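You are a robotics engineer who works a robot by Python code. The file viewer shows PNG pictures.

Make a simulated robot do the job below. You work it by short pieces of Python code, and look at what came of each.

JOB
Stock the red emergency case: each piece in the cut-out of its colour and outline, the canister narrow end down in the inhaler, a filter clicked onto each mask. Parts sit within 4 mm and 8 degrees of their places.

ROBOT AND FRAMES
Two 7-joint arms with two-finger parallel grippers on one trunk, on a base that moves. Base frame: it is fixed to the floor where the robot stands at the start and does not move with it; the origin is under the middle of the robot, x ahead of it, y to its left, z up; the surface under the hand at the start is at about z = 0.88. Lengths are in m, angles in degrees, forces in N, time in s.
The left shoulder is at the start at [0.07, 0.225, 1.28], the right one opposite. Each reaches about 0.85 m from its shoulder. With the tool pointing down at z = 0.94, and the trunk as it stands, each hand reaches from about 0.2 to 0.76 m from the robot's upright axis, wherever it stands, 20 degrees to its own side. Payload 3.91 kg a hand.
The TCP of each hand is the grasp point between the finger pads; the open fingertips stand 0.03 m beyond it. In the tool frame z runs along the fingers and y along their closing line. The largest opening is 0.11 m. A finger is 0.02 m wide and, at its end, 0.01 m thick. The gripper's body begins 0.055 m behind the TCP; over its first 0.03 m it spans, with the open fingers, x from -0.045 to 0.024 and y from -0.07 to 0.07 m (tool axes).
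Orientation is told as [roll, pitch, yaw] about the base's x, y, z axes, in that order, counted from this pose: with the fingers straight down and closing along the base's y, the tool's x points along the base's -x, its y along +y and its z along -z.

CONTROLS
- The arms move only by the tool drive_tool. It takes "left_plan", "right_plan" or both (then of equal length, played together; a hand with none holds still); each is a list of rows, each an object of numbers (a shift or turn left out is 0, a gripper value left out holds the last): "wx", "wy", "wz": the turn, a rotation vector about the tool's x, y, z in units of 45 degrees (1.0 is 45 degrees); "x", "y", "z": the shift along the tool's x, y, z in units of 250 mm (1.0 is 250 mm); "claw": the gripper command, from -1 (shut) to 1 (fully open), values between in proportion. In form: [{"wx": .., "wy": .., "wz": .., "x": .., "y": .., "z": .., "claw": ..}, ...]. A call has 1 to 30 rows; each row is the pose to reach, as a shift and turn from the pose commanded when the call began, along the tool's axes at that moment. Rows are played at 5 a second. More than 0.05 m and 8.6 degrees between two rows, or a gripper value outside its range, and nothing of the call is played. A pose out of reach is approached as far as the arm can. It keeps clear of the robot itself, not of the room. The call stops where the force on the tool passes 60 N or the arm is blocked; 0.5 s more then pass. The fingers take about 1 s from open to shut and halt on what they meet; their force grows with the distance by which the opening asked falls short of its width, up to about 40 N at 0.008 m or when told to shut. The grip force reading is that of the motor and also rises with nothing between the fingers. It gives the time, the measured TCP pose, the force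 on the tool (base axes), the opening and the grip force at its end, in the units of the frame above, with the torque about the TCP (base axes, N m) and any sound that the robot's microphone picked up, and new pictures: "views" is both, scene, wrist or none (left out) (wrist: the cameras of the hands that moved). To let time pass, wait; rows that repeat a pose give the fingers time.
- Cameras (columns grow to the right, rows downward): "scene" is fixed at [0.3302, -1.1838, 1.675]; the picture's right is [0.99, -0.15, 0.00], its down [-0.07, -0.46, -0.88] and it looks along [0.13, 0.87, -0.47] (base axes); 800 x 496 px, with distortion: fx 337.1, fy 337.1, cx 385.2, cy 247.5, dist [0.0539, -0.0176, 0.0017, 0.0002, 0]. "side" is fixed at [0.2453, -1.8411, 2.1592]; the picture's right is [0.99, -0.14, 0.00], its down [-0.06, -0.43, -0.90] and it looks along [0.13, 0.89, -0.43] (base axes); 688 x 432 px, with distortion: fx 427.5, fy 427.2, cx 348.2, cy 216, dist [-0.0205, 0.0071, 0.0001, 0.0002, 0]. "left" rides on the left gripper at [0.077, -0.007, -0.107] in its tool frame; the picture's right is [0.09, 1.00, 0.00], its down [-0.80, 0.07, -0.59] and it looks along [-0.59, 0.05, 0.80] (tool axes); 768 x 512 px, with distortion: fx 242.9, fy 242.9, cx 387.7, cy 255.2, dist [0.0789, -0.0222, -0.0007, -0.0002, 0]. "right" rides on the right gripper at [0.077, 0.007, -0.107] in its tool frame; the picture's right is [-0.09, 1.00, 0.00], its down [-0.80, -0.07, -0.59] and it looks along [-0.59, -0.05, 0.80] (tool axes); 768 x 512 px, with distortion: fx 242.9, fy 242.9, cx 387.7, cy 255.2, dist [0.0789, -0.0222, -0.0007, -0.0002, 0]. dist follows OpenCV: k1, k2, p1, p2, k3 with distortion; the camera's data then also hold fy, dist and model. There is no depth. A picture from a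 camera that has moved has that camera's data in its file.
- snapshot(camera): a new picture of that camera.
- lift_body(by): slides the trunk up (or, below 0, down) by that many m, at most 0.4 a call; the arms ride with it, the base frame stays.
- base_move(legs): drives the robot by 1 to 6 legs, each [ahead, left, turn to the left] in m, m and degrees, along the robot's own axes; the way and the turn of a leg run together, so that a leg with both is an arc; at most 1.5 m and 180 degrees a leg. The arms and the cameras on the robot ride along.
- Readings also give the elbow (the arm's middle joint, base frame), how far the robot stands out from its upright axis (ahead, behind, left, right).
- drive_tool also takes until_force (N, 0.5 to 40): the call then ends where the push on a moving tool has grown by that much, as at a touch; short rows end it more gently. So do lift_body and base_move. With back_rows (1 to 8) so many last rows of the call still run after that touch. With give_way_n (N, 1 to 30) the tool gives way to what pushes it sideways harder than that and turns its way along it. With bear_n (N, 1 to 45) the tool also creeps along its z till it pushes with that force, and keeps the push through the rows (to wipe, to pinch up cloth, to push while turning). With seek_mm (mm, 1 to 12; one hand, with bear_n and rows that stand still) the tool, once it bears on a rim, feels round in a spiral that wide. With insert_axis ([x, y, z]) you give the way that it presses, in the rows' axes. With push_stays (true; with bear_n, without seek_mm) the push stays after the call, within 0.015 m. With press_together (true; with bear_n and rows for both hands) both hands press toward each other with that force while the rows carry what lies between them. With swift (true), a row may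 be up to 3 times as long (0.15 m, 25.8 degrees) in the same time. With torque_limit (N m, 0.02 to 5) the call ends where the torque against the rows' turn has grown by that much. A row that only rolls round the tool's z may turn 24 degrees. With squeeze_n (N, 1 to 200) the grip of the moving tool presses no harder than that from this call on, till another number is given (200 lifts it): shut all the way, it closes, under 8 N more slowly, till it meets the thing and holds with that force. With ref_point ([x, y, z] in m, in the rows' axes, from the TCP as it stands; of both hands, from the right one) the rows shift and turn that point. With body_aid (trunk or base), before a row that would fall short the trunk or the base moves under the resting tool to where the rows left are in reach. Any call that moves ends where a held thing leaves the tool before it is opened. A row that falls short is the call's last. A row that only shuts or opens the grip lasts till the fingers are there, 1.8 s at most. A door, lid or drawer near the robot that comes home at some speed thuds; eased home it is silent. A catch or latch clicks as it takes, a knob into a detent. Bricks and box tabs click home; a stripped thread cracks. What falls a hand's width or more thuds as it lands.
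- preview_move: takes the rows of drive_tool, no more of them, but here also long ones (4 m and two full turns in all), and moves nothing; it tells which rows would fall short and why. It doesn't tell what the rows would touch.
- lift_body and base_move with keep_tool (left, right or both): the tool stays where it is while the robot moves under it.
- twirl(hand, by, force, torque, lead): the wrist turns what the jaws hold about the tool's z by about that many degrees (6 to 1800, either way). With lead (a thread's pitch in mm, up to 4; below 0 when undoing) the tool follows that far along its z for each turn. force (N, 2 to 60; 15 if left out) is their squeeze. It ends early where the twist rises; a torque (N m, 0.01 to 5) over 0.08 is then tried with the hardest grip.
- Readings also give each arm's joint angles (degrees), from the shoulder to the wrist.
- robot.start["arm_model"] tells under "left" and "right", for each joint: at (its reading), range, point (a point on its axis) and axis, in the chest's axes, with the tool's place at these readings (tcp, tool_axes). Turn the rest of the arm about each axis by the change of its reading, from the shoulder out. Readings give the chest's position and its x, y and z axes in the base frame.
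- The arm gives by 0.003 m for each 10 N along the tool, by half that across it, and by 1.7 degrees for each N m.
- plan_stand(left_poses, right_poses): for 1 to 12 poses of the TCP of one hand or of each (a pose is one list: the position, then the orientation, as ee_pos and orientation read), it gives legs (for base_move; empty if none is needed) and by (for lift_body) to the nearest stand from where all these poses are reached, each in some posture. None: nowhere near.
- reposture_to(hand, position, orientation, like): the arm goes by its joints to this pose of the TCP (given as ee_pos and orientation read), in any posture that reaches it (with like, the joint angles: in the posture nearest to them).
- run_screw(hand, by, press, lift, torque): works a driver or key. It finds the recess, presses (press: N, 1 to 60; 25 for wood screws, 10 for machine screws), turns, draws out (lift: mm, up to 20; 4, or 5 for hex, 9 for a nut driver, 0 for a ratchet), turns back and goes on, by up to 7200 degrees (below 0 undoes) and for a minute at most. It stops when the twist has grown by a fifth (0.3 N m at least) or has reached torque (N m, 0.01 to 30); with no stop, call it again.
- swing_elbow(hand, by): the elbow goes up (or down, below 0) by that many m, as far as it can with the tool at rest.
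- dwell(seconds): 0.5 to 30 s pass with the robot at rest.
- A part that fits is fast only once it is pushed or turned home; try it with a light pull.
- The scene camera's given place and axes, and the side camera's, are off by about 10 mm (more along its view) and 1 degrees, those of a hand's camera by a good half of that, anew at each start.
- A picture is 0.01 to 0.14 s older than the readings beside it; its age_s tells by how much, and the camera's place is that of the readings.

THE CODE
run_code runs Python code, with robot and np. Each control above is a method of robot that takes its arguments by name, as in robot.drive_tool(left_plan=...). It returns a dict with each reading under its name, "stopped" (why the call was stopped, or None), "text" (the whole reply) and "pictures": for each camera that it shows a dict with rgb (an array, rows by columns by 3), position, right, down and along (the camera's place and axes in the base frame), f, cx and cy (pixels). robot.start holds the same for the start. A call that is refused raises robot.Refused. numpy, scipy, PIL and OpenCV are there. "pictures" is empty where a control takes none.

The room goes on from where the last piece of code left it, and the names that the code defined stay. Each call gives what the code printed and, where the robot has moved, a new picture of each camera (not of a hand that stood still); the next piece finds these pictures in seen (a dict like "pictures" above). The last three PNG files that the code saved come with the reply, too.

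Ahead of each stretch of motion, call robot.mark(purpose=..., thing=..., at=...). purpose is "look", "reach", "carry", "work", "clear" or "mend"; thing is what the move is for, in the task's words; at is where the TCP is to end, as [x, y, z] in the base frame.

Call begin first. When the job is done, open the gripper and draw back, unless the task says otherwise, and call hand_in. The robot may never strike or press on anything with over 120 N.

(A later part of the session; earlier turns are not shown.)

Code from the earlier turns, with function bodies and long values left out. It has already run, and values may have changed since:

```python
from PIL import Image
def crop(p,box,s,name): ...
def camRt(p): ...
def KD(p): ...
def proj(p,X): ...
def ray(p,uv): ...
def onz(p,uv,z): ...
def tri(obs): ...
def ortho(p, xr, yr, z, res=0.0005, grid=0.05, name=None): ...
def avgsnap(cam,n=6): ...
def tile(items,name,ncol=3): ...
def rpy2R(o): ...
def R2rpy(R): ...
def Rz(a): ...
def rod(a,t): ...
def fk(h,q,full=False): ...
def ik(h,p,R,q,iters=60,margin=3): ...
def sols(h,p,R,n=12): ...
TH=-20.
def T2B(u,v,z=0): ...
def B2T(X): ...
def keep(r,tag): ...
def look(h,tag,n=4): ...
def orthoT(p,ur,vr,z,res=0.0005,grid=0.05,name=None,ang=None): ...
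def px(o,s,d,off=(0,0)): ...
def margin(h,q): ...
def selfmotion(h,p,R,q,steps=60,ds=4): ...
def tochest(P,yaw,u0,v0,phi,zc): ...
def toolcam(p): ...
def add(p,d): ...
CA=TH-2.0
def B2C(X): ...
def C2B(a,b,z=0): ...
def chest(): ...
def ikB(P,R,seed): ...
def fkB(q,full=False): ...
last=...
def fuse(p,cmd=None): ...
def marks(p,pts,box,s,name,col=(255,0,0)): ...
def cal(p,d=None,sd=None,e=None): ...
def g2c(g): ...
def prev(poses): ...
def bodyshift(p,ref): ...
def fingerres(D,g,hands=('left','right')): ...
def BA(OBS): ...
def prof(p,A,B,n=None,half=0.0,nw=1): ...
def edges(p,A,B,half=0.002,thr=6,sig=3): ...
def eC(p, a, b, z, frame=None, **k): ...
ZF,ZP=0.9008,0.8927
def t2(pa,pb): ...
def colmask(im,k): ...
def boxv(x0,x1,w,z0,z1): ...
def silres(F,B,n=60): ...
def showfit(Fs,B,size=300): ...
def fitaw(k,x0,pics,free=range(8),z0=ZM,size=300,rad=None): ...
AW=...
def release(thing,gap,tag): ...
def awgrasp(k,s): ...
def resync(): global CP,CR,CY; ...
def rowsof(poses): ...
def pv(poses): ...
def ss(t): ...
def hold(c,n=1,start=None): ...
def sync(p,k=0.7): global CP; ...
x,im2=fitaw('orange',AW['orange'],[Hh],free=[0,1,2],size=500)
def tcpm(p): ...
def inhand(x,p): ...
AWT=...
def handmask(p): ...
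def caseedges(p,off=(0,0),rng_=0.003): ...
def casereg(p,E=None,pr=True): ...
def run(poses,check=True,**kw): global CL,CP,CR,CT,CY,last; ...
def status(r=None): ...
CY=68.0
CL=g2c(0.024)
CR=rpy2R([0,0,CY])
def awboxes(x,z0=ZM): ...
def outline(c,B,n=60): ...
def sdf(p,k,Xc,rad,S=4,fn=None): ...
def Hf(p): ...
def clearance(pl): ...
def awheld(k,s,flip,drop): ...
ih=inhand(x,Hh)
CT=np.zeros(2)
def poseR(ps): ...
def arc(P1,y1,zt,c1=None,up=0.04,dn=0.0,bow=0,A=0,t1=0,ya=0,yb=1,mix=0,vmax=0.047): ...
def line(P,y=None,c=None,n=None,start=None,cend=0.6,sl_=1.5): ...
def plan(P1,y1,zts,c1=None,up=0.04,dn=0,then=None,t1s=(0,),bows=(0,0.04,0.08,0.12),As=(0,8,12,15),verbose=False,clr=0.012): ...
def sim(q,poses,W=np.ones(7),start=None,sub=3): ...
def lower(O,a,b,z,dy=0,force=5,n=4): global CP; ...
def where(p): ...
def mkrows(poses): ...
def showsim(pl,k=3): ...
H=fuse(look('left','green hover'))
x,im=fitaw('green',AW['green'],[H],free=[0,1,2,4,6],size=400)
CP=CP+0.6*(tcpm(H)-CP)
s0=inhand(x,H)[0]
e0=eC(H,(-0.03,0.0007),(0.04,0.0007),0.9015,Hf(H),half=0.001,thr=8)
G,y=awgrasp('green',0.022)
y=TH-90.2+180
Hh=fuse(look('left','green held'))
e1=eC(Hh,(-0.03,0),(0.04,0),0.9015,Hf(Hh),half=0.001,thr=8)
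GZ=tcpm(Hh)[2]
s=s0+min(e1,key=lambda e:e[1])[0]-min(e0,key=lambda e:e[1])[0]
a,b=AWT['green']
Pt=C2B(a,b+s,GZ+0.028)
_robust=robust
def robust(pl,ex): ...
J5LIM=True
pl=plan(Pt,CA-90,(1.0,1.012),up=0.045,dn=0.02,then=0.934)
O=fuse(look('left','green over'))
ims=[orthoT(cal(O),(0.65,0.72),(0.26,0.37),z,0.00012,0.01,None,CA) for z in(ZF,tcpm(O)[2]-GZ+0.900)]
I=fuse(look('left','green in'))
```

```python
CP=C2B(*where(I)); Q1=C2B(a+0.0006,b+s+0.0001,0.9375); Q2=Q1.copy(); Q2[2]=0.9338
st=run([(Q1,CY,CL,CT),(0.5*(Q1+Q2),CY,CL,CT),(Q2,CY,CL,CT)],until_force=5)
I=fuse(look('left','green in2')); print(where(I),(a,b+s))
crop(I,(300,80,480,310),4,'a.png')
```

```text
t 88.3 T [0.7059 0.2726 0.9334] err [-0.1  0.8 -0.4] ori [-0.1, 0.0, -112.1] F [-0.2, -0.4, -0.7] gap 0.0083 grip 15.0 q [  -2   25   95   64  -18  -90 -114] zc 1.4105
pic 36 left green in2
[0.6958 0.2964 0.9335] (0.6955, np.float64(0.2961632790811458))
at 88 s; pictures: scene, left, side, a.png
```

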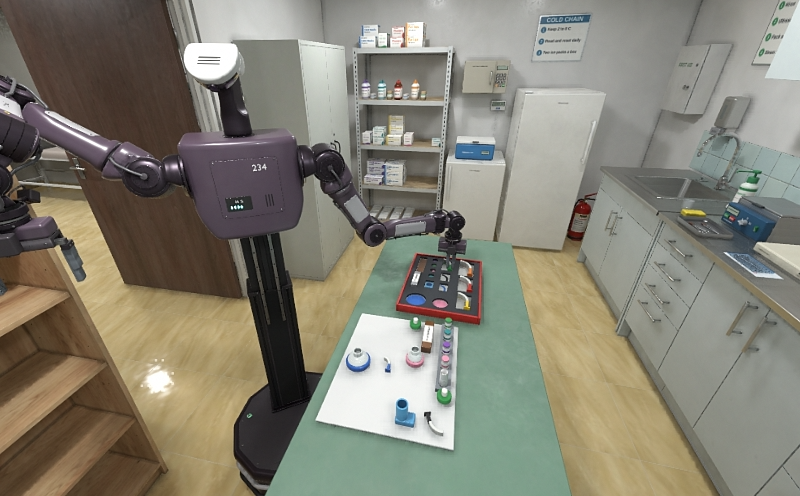

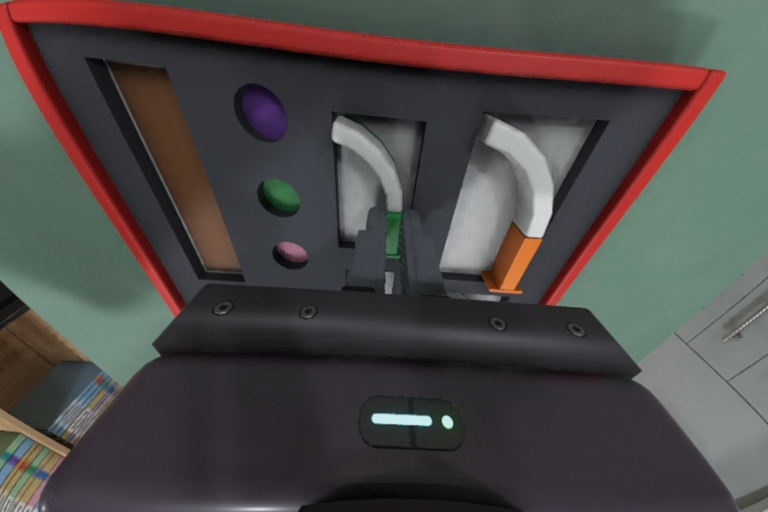

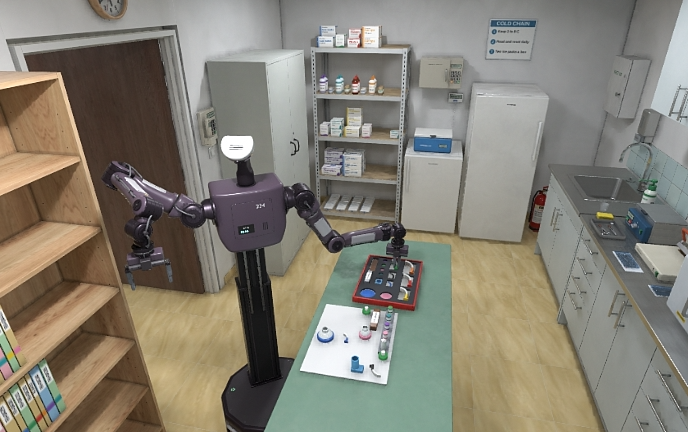

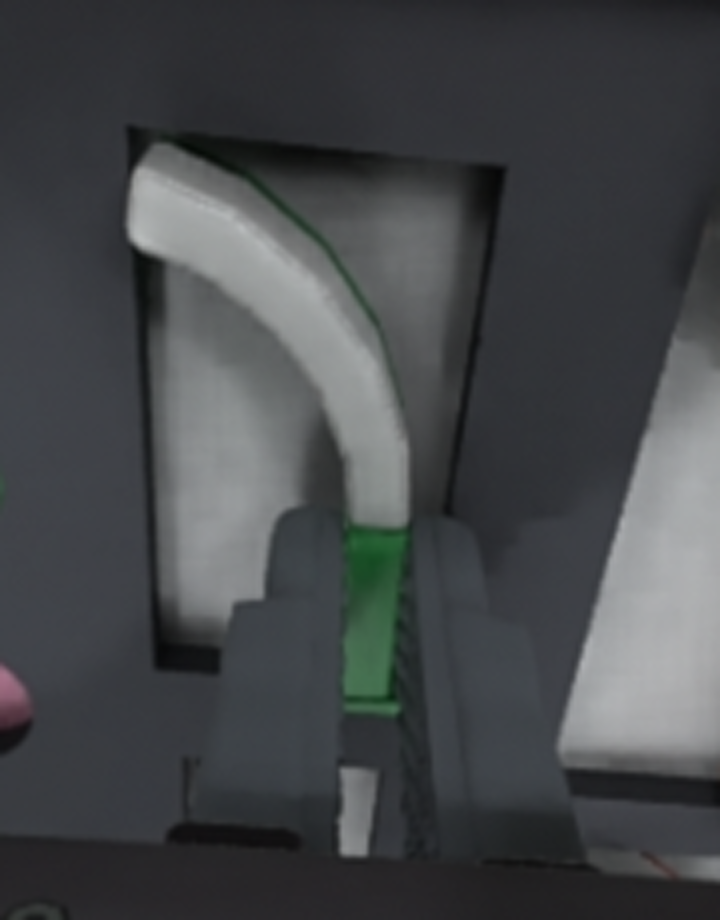

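```python
CP=C2B(*where(I))
Rl=release('green airway',0.017,'green rel'); HELD=np.zeros((0,3))
G,y=awgrasp('black',0.016)
pl=plan(G+[0,0,0.95],y,(0.995,1.005),g2c(0.024),up=0.025,dn=0.025,then=0.924,t1s=(0,6)); showsim(pl)
robot.mark(purpose='reach',thing='black airway',at=(G+[0,0,0.924]).tolist())
run(pl)
H=fuse(look('left','black hover'))
x,im=fitaw('black',AW['black'],[H],free=[0,1,2,4,6],size=400); Image.fromarray(im).save('a.png'); print(inhand(x,H))
tile([(I,(310,90,470,300),4),(Rl,(310,90,470,300),4)],'b.png',2)
orthoT(cal(H),(0.58,0.76),(-0.52,-0.32),0.899,0.0002,0.02,'c.png');
```

```text
t 88.9 T [0.7055 0.2724 0.9329] err [-0.2  0.5 -0.6] ori [-0.1, 0.0, -112.1] F [0.1, -0.2, -0.3] gap 0.0174 grip 0.1 q [  -2   25   95   64  -18  -89 -114] zc 1.4105
pic 37 left green rel
plan: bow 0 lean 0 mix 0 end lean 0 yaw span 0 1 zt 0.995 rows 18 clear 0.018 inh
sim [[4, 16, 88, 86, -16, -103, -107], [5, 5, 70, 98, -11, -105, -89], [4, 3, 48, 100, -5, -105, -69], [11, 6, 28, 91, 1, -103, -50], [26, 7, 11, 71, 6, -98, -36], [41, 4, 6, 43, 8, -84, -29]]
t 93.0 T [ 0.6909 -0.4434  0.9496] err [-1.  -1.5 -0.4] ori [0.0, 0.1, -89.5] F [0.5, 0.5, 0.4] gap 0.0244 grip 0.0 q [ 40   5   7  45   6 -85 -28] zc 1.4101
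pic 38 left black hover
black [0.678, -0.442, -90.3938, 0.025, -0.0003, 0.0117, -0.0, 0.0141] res 0.16
(np.float64(-0.0062605873845741076), np.float64(-0.011683846018864762), np.float64(-20.893754811569266))
at 93 s; pictures: scene, left, side, a.png, b.png, c.png
```

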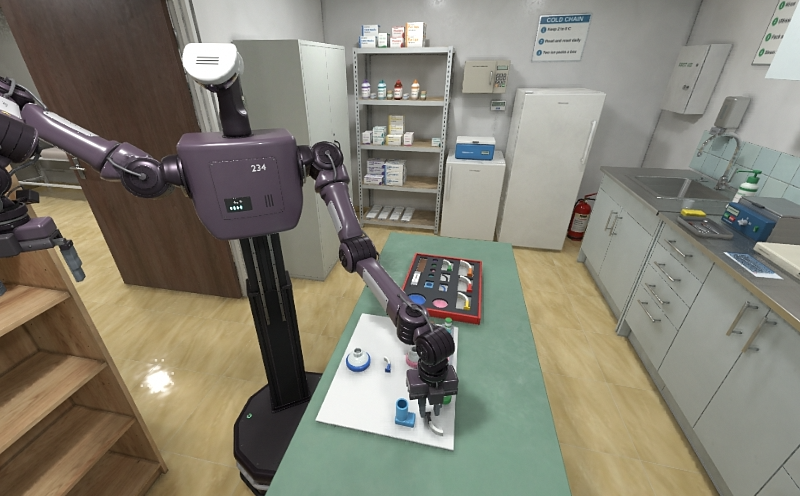

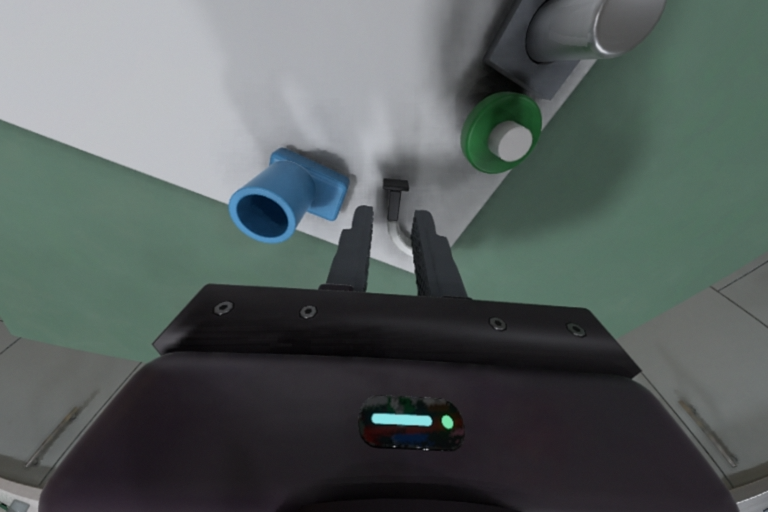

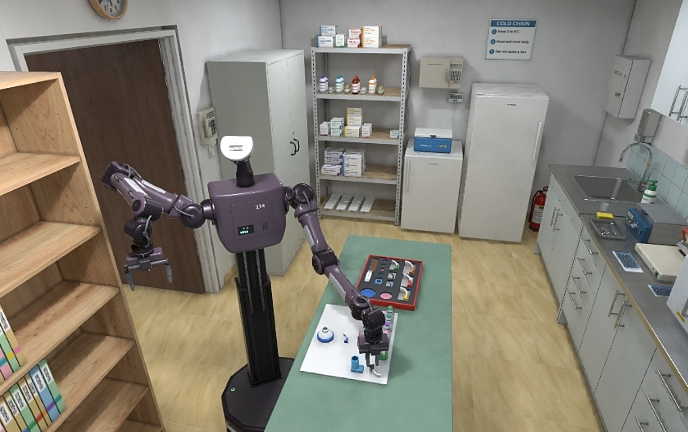

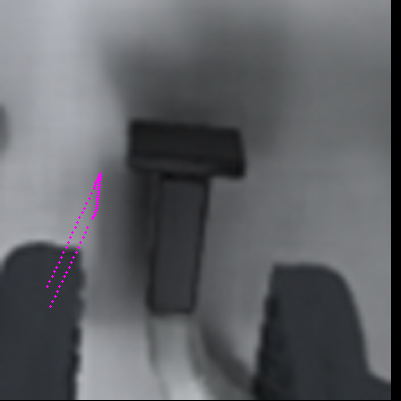

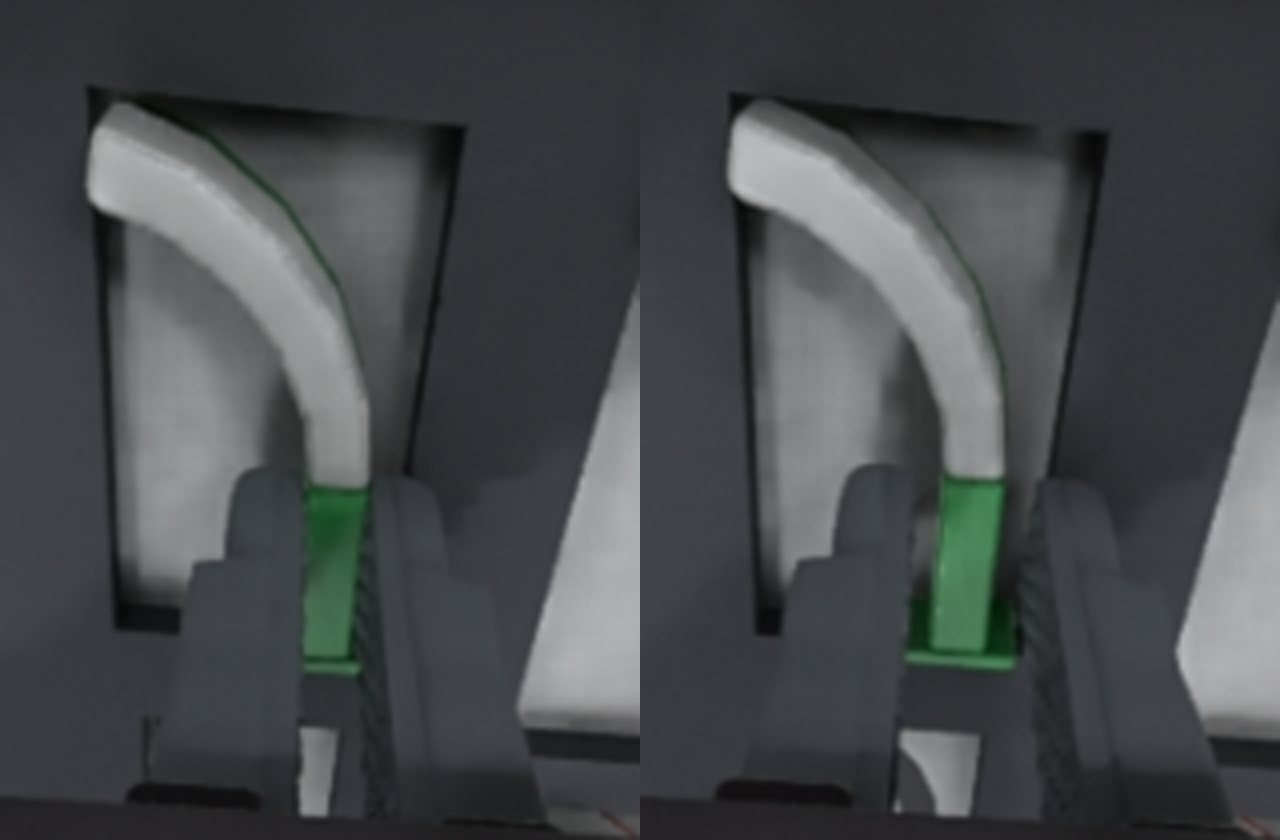

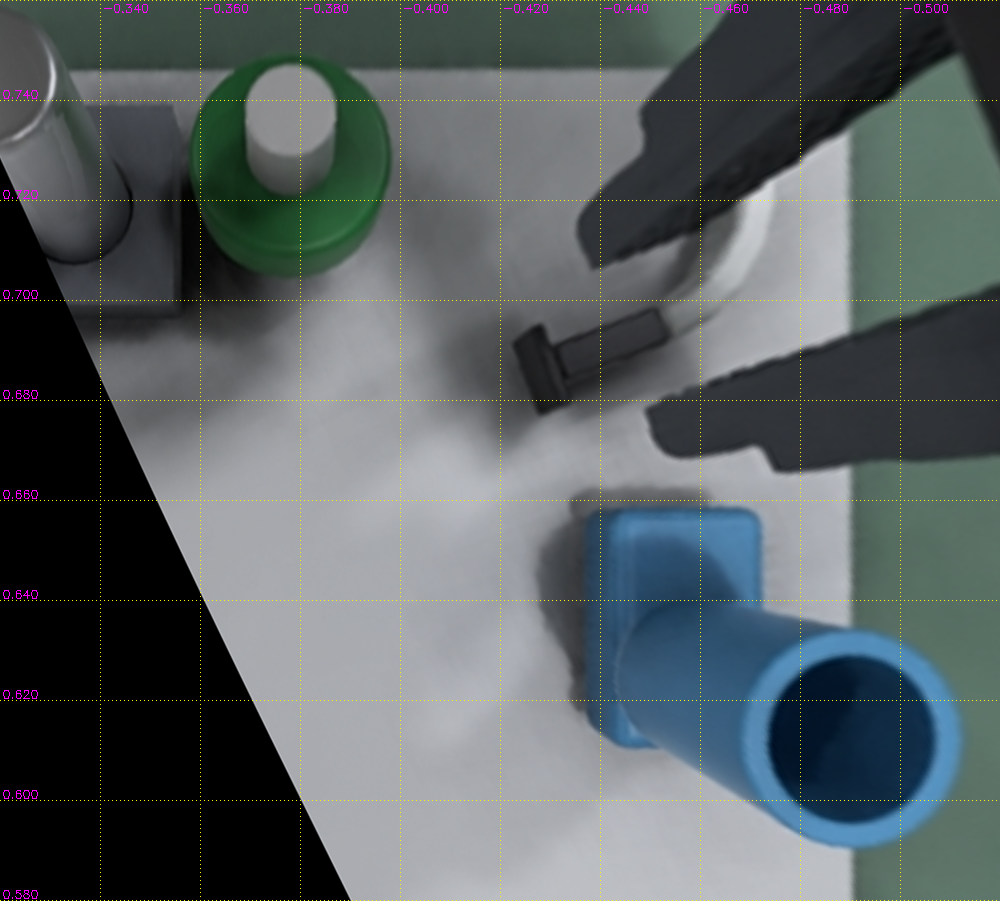

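```python
_cm=colmask
def colmask(im,k):
    if k=='black': return (66-im.astype(float).max(-1))/100
    return _cm(im,k)
x,im=fitaw('black',AW['black'],[H],free=[0,1,2,4,6],size=400); print(inhand(x,H))
assert abs(x[0]-0.687)<0.002 and abs(x[1]+0.428)<0.002 and abs(x[2]+70)<4
AW['black']=x; CP=CP+0.6*(tcpm(H)-CP)
G,y=awgrasp('black',0.0165); y=0.5*(y+TH-70.5)
pl=line(G+[0,0,0.9235],y,n=2); pl+=hold(-1,start=pl[-1]); run(pl)
Hh=fuse(look('left','black held')); sync(Hh,0.5)
x,im2=fitaw('black',AW['black'],[Hh],free=[0,1,2],size=400); Image.fromarray(np.hstack([im,im2])).save('a.png'); ih=inhand(x,Hh); print(ih)
print(eC(Hh,(-0.03,0),(0.02,0),0.899,Hf(Hh),half=0.001,thr=5),eC(Hh,(-0.03,0),(-0.01,0),0.885,Hf(Hh),half=0.001,thr=5))
GZ=tcpm(Hh)[2]; s=-ih[0]; print(GZ)
```

```text
black [0.6864, -0.428, -77.2347, 0.025, 0.0117, 0.0117, 0.017, 0.0141] res 0.32
(np.float64(-0.01648085118261889), np.float64(0.0011175347031497824), np.float64(-7.734739933893707))
Traceback (most recent call last):
  File "code61", line 7, in <module>
    assert abs(x[0]-0.687)<0.002 and abs(x[1]+0.428)<0.002 and abs(x[2]+70)<4
           ^^^^^^^^^^^^^^^^^^^^^^^^^^^^^^^^^^^^^^^^^^^^^^^^^^^^^^^^^^^^^^^^^^
AssertionError
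at 93 s; pictures: none, as the robot has not moved
```

```python
f=Hf(H)
for aa in(-0.010,-0.005,0.0,0.005): print(aa,eC(H,(aa,-0.009),(aa,0.009),0.8985,f,half=0.001,thr=4))
print(eC(H,(-0.03,0.001),(0.02,0.001),0.899,f,half=0.0015,thr=4),eC(H,(-0.03,0.001),(-0.01,0.001),0.885,f,half=0.002,thr=4))
print(eC(H,(-0.015,-0.013),(-0.015,0.013),0.899,f,half=0.0005,thr=4))
```

```text
-0.01 [(-0.0072, -14), (-0.0038, 6), (-0.0018, 8), (0.0037, -12), (0.0049, 49)]
-0.005 [(-0.0068, -12), (-0.0038, 5), (-0.0029, -8), (-0.002, 9), (0.0037, -14), (0.0048, 42), (0.0082, 4)]
0.0 [(-0.0082, -8), (-0.0065, -11), (-0.0033, -9), (-0.0019, 12), (0.0037, -13), (0.0048, 35)]
0.005 [(-0.0084, -6), (-0.0064, -9), (-0.0031, -21), (-0.0019, 15), (0.0036, -11), (0.0049, 32), (0.0073, 4)]
[(-0.0291, -7), (-0.0235, -6), (-0.0225, -6), (-0.0202, -23), (-0.016, -5), (-0.0147, 13), (-0.0132, -19), (-0.0118, 20), (0.0086, -6), (0.0102, 27), (0.0177, 4), (0.0191, 6)] [(-0.0294, -4), (-0.0282, -4), (-0.025, -7), (-0.0189, -5), (-0.0176, -5), (-0.0153, -21), (-0.0107, -4)]
[(-0.0118, -12), (-0.0101, -7), (-0.0078, -53), (0.0095, 55)]
at 93 s; pictures: none, as the robot has not moved
```

```python
CP=CP+0.6*(tcpm(H)-CP)
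P=f(0.001,0.0009,0.9235)
pl=line(P,n=2); pl+=hold(-1,start=pl[-1]); run(pl)
Hh=fuse(look('left','black held')); sync(Hh,0.5)
print(eC(Hh,(-0.03,0),(0.02,0),0.899,Hf(Hh),half=0.001,thr=8),eC(Hh,(-0.03,0),(-0.01,0),0.885,Hf(Hh),half=0.002,thr=8))
GZ=tcpm(Hh)[2]; print(GZ); crop(Hh,(340,160,450,300),5,'a.png')
```

```text
t 95.8 T [ 0.6925 -0.4439  0.9217] err [ 0.2  0.5 -1.8] ori [0.1, 0.1, -89.5] F [1.0, -0.6, -0.8] gap 0.0073 grip 24.7 q [ 42   5   7  38   5 -79 -28] zc 1.4093
pic 39 left black held
sync mm [ 1.1  0.1 -1.6]
[(-0.0214, -30), (-0.0135, -13), (0.0083, -11), (0.0113, 28)] [(-0.0282, -8), (-0.0157, -29)]
0.9218886407455851
at 96 s; pictures: scene, left, side, a.png
```

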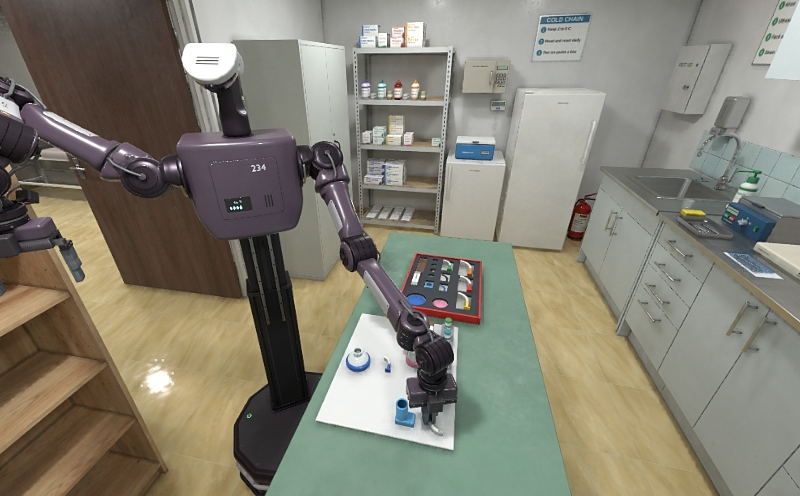

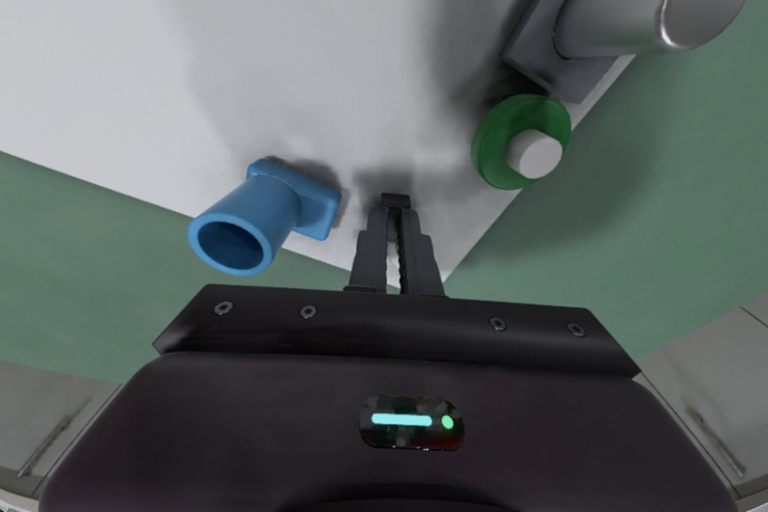

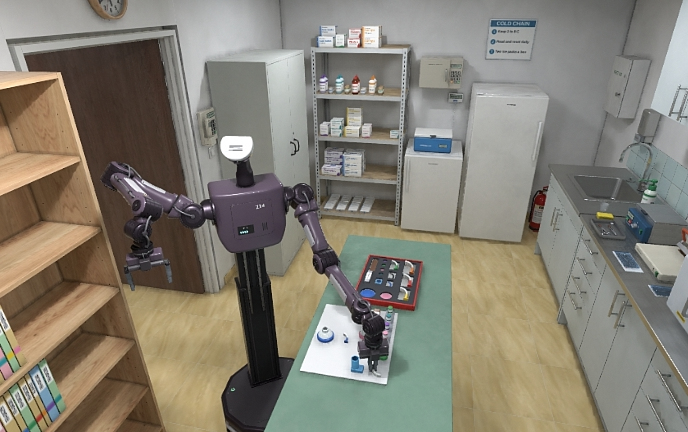

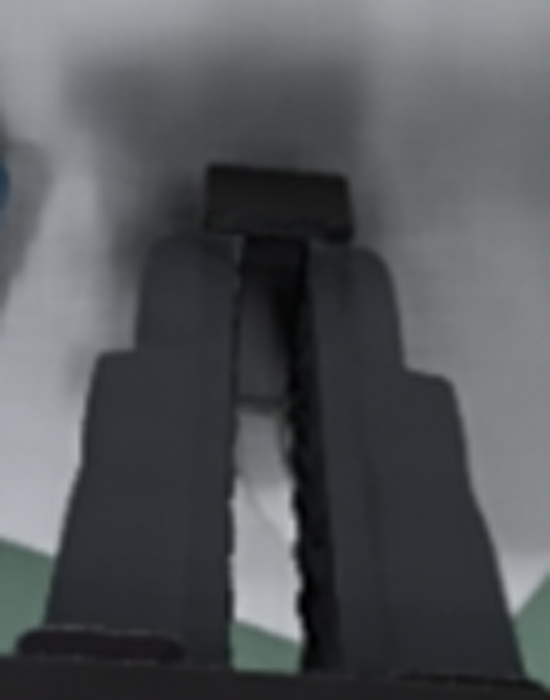

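```python
s=0.0158; AWT['black']=(0.6917,0.1929); a,b=AWT['black']; Pt=C2B(a,b+s,GZ+0.024)
HELD=awheld('black',s,False,GZ-0.885)
pl=plan(Pt,CA+90,(1.0,1.012),up=0.055,dn=0.025,then=0.934); showsim(pl)
robot.mark(purpose='carry',thing='black airway to its cut-out',at=[*Pt[:2].tolist(),0.9335])
run(pl)
O=fuse(look('left','black over')); o,v,_,_=casereg(O); print(where(O),a,b+s)
tile([(Hh,(350,160,450,300),4),(O,(350,160,450,300),4)],'a.png',2)
```

```text
Traceback (most recent call last):
  File "code64", line 4, in <module>
    pl=plan(Pt,CA+90,(1.0,1.012),up=0.055,dn=0.025,then=0.934); showsim(pl)
  File "code51", line 65, in plan
    raise RuntimeError('no plan')
RuntimeError: no plan
at 96 s; pictures: none, as the robot has not moved
```

```python
for bow,A,mix,ya in((0,12,0,0),(0,15,0,0),(0.08,12,0,0),(0.08,15,0.5,0),(0.12,15,1,0)):
    pl=arc(Pt,CA+90,1.0,None,0.055,0.025,bow,A,0,ya,1,mix); print(bow,A,mix,ya,len(pl),clearance(pl),(robust(pl,[]) or 'ok')[:200]); showsim(pl,2)
```

```text
0 12 0 0 23 (np.float64(0.01954639629968085), 'can') camera
sim [[40, 5, 6, 44, 5, -84, -28], [25, 3, 9, 72, 9, -84, -26], [16, 4, 13, 85, 16, -88, -20], [9, 4, 17, 94, 22, -90, -15], [3, 3, 23, 101, 29, -91, -9], [-1, 3, 30, 105, 35, -91, -5], [-4, 2, 37, 108, 40, -92, -1], [-4, 1, 46, 108, 45, -92, 3], [-4, 3, 55, 105, 49, -92, 7], [-2, 6, 64, 101, 53, -92, 10], [-4, 15, 67, 88, 54, -100, 18], [1, 19, 72, 76, 52, -96, 18]]
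0 15 0 0 24 (np.float64(0.018586948154247943), 'can') camera
sim [[33, 4, 7, 60, 6, -84, -28], [20, 3, 10, 80, 11, -82, -25], [12, 2, 15, 91, 17, -85, -19], [6, 2, 20, 98, 24, -86, -14], [1, 0, 26, 104, 30, -87, -9], [-2, -1, 33, 108, 35, -87, -5], [-4, -2, 41, 110, 40, -87, -1], [-3, -3, 50, 109, 44, -87, 2], [-1, -1, 59, 107, 48, -87, 6], [2, 3, 69, 102, 51, -86, 9], [-4, 15, 68, 88, 54, -99, 18], [1, 18, 72, 76, 52, -96, 18]]
0.08 12 0 0 23 (np.float64(0.01704845448455361), 'can') camera
sim [[40, 5, 6, 44, 5, -84, -28], [27, 4, 9, 70, 8, -84, -27], [22, 6, 15, 77, 14, -86, -22], [18, 7, 22, 82, 20, -87, -17], [15, 8, 28, 86, 25, -88, -12], [12, 9, 34, 89, 31, -89, -8], [9, 9, 41, 91, 37, -89, -3], [6, 10, 48, 93, 42, -90, 2], [4, 10, 56, 94, 48, -90, 6], [2, 10, 64, 94, 52, -90, 10], [-3, 17, 67, 86, 55, -100, 17], [1, 19, 72, 75, 54, -96, 16]]
0.08 15 0.5 0 24 (np.float64(0.016951584758055166), 'can') camera
sim [[33, 3, 9, 60, 5, -84, -29], [24, 2, 16, 76, 8, -81, -27], [19, 4, 20, 81, 14, -83, -22], [15, 6, 24, 86, 21, -84, -16], [12, 8, 28, 89, 27, -84, -10], [8, 9, 33, 91, 34, -85, -5], [4, 10, 38, 93, 40, -86, 1], [1, 12, 43, 94, 47, -87, 7], [-3, 13, 49, 95, 53, -88, 12], [-6, 13, 55, 94, 58, -89, 17], [-5, 18, 64, 85, 58, -100, 18], [1, 19, 72, 75, 55, -96, 15]]
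0.12 15 1 0 24 (np.float64(0.02669423695116231), 'inh') camera
sim [[33, 2, 12, 59, 4, -84, -30], [26, 1, 20, 73, 6, -81, -29], [23, 5, 23, 76, 12, -82, -23], [20, 8, 26, 78, 19, -82, -17], [17, 12, 28, 80, 27, -82, -10], [14, 15, 30, 81, 34, -84, -4], [9, 18, 33, 82, 42, -86, 3], [4, 21, 36, 83, 50, -89, 9], [-3, 24, 39, 84, 57, -93, 16], [-10, 25, 44, 85, 64, -98, 22], [-7, 22, 59, 81, 63, -103, 17], [1, 20, 71, 73, 61, -96, 11]]
at 96 s; pictures: none, as the robot has not moved
```

```python
def cammargin(Q):
    # >0: outside the zone where the camera meets the wrist
    return np.maximum((np.abs(Q[:,6])-17)/3,Q[:,5]+93.0).min()
res=[]
for bow in(0,0.05):
  for A in(12,15):
    for mix in(0,-0.5,-1):
      for ya,yb in((0,1),(0.2,1),(0,0.75)):
        pl=arc(Pt,CA+90,0.995,None,0.055,0.025,bow,A,0,ya,yb,mix); Q=sim(last['left_joint angles'],pl,start=(CP,CR),sub=2)
        res.append((round(cammargin(Q),1),bow,A,mix,ya,yb,len(pl),Q[-1].round().astype(int).tolist()))
for r in sorted(res,reverse=True)[:12]: print(r)
```

```text
(np.float64(0.6), 0, 15, 0, 0.2, 1, 26, [1, 18, 73, 76, 50, -96, 20])
(np.float64(0.3), 0.05, 15, 0, 0.2, 1, 26, [1, 18, 73, 76, 51, -96, 19])
(np.float64(0.3), 0.05, 12, 0, 0.2, 1, 26, [1, 18, 72, 76, 51, -96, 19])
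(np.float64(0.2), 0, 15, 0, 0, 1, 24, [1, 18, 72, 76, 52, -96, 18])
(np.float64(0.1), 0.05, 15, 0, 0, 1, 24, [1, 19, 72, 76, 53, -96, 17])
(np.float64(-0.0), 0.05, 12, 0, 0, 1, 23, [1, 19, 72, 75, 53, -96, 17])
(np.float64(-0.2), 0, 12, 0, 0.2, 1, 26, [1, 18, 73, 76, 50, -96, 20])
(np.float64(-0.3), 0, 15, 0, 0, 0.75, 27, [1, 19, 72, 75, 54, -96, 16])
(np.float64(-0.3), 0, 12, 0, 0, 1, 23, [1, 19, 72, 76, 53, -96, 17])
(np.float64(-0.3), 0, 12, 0, 0, 0.75, 26, [1, 19, 72, 75, 54, -96, 16])
(np.float64(-0.4), 0, 15, -0.5, 0.2, 1, 26, [1, 18, 73, 76, 51, -96, 19])
(np.float64(-0.5), 0.05, 15, -0.5, 0.2, 1, 27, [1, 18, 73, 76, 51, -96, 19])
at 96 s; pictures: none, as the robot has not moved
```

```python
def robust(pl,ex):
    Q=sim(last['left_joint angles'],pl,start=(CP,CR),sub=2)[1:]
    if Q[:,1].min()<-12: return 'elbow near trunk'
    if Q[:,5].min()<-112.5: return 'j6'
    if (np.abs(Q[:,4])>82).any() and J5LIM: return 'j5'
    lim=18*(np.maximum(-91-Q[:,5],0)/13.5)**0.4
    if ((lim>0)&(np.abs(Q[:,6])<lim+2)).any(): return 'camera'
    return _robust(pl,ex)
pl=plan(Pt,CA+90,(0.995,),up=0.055,dn=0.02,then=0.934,As=(12,15),t1s=(0,4),verbose=False); showsim(pl)
robot.mark(purpose='carry',thing='black airway to its cut-out',at=[*Pt[:2].tolist(),0.9335])
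run(pl)
O=fuse(look('left','black over')); o,v,_,_=casereg(O); print(where(O),a,b+s)
tile([(Hh,(350,160,450,300),4),(O,(350,160,450,300),4)],'a.png',2)
```

```text
plan: bow 0 lean 15 mix 0 end lean 0 yaw span 0 1 zt 0.995 rows 24 clear 0.014 can
sim [[26, 3, 8, 71, 7, -81, -27], [12, 2, 15, 90, 17, -84, -19], [3, 1, 23, 101, 27, -86, -12], [-2, -1, 33, 107, 35, -87, -5], [-3, -3, 45, 109, 42, -87, 0], [-1, -1, 59, 106, 47, -87, 5], [0, 8, 69, 96, 53, -91, 13], [1, 18, 72, 76, 52, -96, 18]]
t 101.1 T [0.6997 0.1867 0.9493] err [1.2 2.3 3.4] ori [0.2, 0.0, 67.9] F [0.8, -0.5, -0.3] gap 0.0073 grip 25.0 q [  1  19  72  75  54 -96  16] zc 1.4108
pic 40 left black over
black over n 78 case seen at offset mm [-0.57  1.42] deg 0.01 dz 0.69 mad 0.12
[0.6932 0.2081 0.9489] 0.6917 0.2087
at 101 s; pictures: scene, left, side, a.png
```

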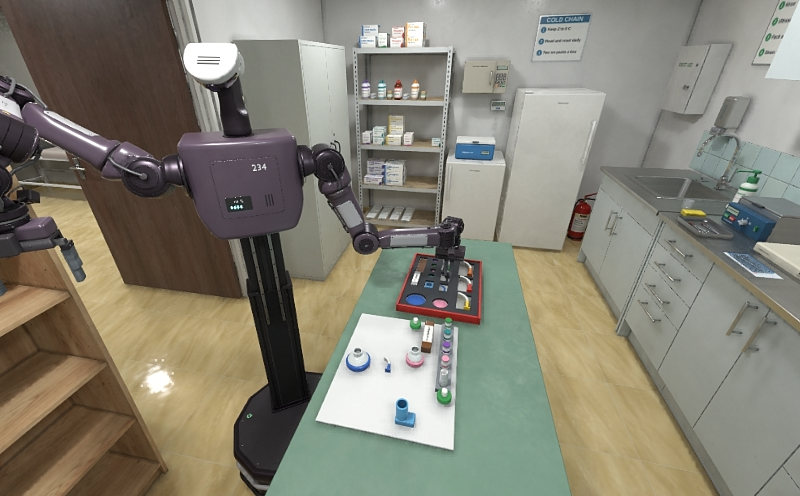

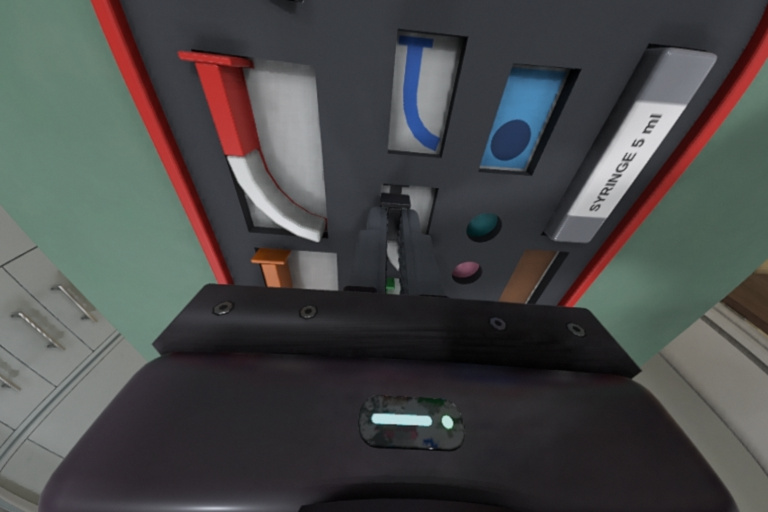

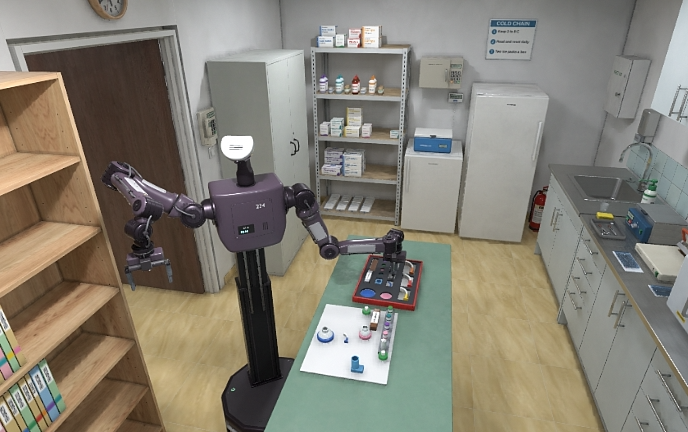

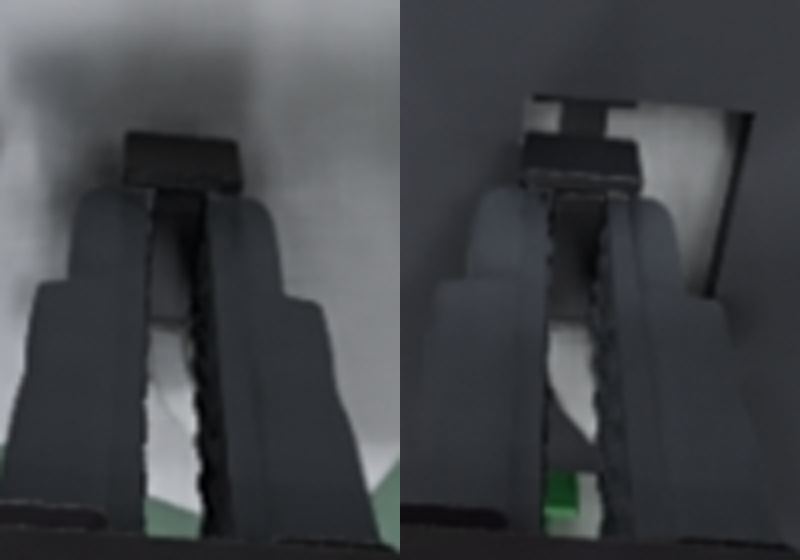

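```python
st=lower(O,a+0.0006,b+s,0.9336)
I=fuse(look('left','black in')); print(where(I),(a,b+s))
crop(I,(320,140,480,310),4,'a.png')
```

```text
shift mm [-0.9  0.6] z meas 0.9489
t 102.6 T [0.6978 0.1858 0.9332] err [-1.3  1.4  0. ] ori [0.1, 0.0, 67.7] F [-0.2, -0.1, 0.7] gap 0.0073 grip 24.7 q [  3  19  74  73  52 -92  15] zc 1.4107
    ["stopped in row 4 (left hand): the force on the tool changed by as much as was asked; the commanded pose now lies on the row's line, as far along as the tool got"]
pic 41 left black in
[0.6922 0.2093 0.9327] (0.6917, 0.2087)
at 103 s; pictures: scene, left, side, a.png
```

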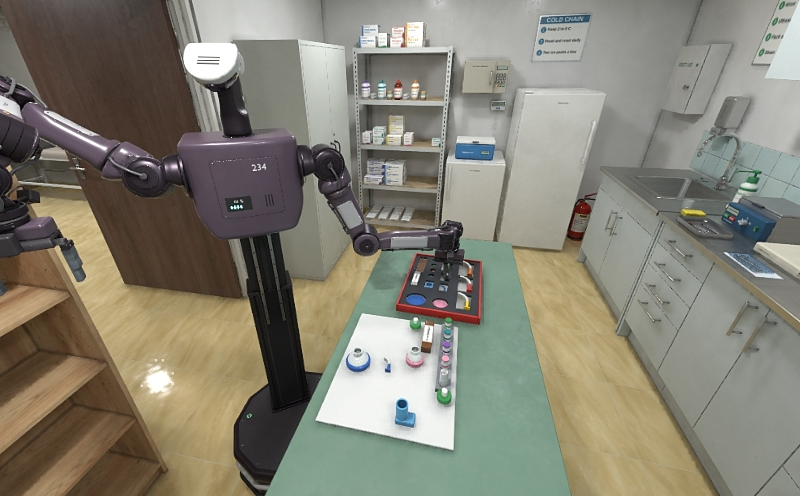

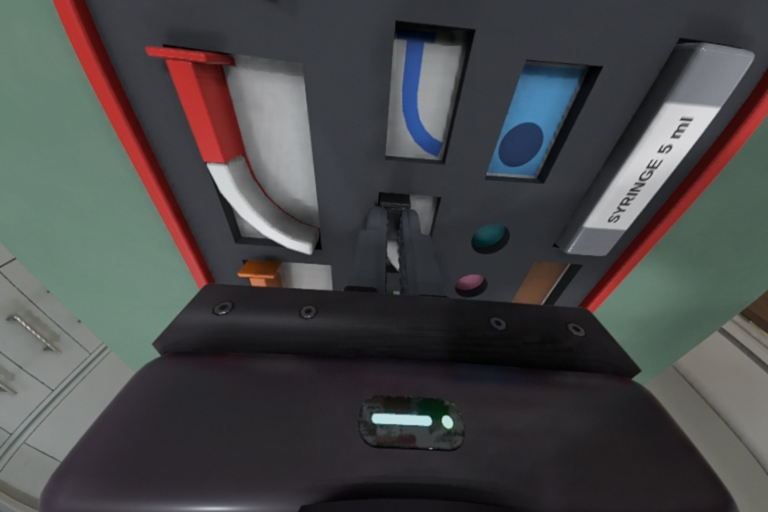

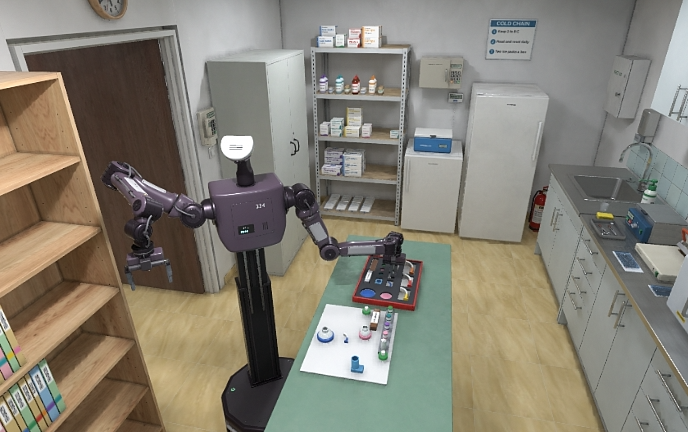

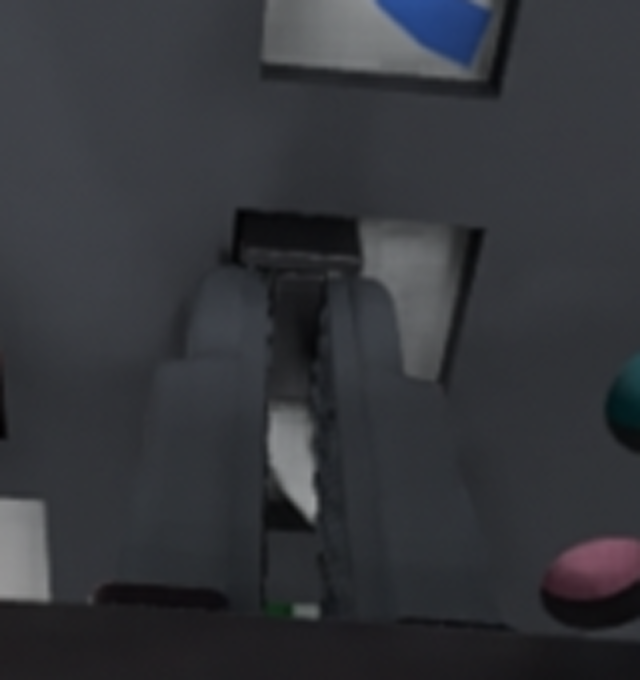

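```python
CP=C2B(*where(I))
Rl=release('black airway',0.016,'black rel'); HELD=np.zeros((0,3))
G,y=awgrasp('blue',0.0145)
pl=plan(G+[0,0,0.946],y,(0.99,1.0),g2c(0.024),up=0.02,dn=0.025,then=0.922,t1s=(0,6)); showsim(pl)
robot.mark(purpose='reach',thing='blue airway',at=(G+[0,0,0.922]).tolist())
run(pl)
H=fuse(look('left','blue hover'))
AW['blue'][7]=0.0125;AW['blue'][5]=0.0105
x,im=fitaw('blue',AW['blue'],[H],free=[0,1,2,4,6],size=400); Image.fromarray(im).save('a.png'); print(inhand(x,H))
tile([(I,(340,160,470,300),5),(Rl,(340,160,470,300),5)],'b.png',2)
f=Hf(H)
for aa in(-0.008,0.003): print(aa,eC(H,(aa,-0.009),(aa,0.009),0.897,f,half=0.001,thr=6))
print(eC(H,(-0.03,0.0),(0.02,0.0),0.897,f,half=0.0015,thr=6),eC(H,(-0.03,0.0),(-0.008,0.0),0.885,f,half=0.002,thr=6))
```

```text
t 103.4 T [0.6981 0.1856 0.9332] err [-0.9  0.6  0.5] ori [0.2, -0.2, 68.0] F [-0.9, 1.4, 1.5] gap 0.0159 grip 0.0 q [  3  19  74  73  52 -92  15] zc 1.4093
pic 42 left black rel
plan: bow 0 lean 0 mix 0 end lean 0 yaw span 0 1 zt 0.99 rows 14 clear 0.023 pp
sim [[-7, 18, 62, 87, 59, -107, 23], [-15, 13, 40, 103, 65, -112, 43], [-14, 17, 16, 109, 66, -112, 67], [-3, 20, -6, 105, 64, -112, 90], [6, 9, -11, 91, 64, -101, 92]]
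t 107.4 T [ 0.5595 -0.3044  0.9424] err [-1.5  0.3 -3.6] ori [-0.3, 0.3, 69.8] F [0.6, -0.3, -1.1] gap 0.0244 grip 0.1 q [  4   8  -8  92  60 -99  94] zc 1.4111
pic 43 left blue hover
blue [0.5605, -0.3185, 91.0066, 0.021, 0.0084, 0.0105, 0.0159, 0.0125] res 0.08
(np.float64(-0.01323644541517763), np.float64(-0.00034464814188670434), np.float64(1.206628266483051))
-0.008 [(-0.0066, -27), (-0.0043, -21), (-0.0031, 14), (0.0025, -10), (0.0035, 33)]
0.003 [(-0.0073, -14), (-0.0041, -20), (-0.0029, 11), (0.0035, -32), (0.0084, 12)]
[(-0.0201, -7), (-0.018, -56), (-0.0162, 5), (-0.0135, 19), (-0.0114, -18), (-0.0101, 19), (0.0067, -8), (0.0086, 22)] [(-0.0134, -54), (-0.0087, 18)]
at 107 s; pictures: scene, left, side, a.png, b.png
```

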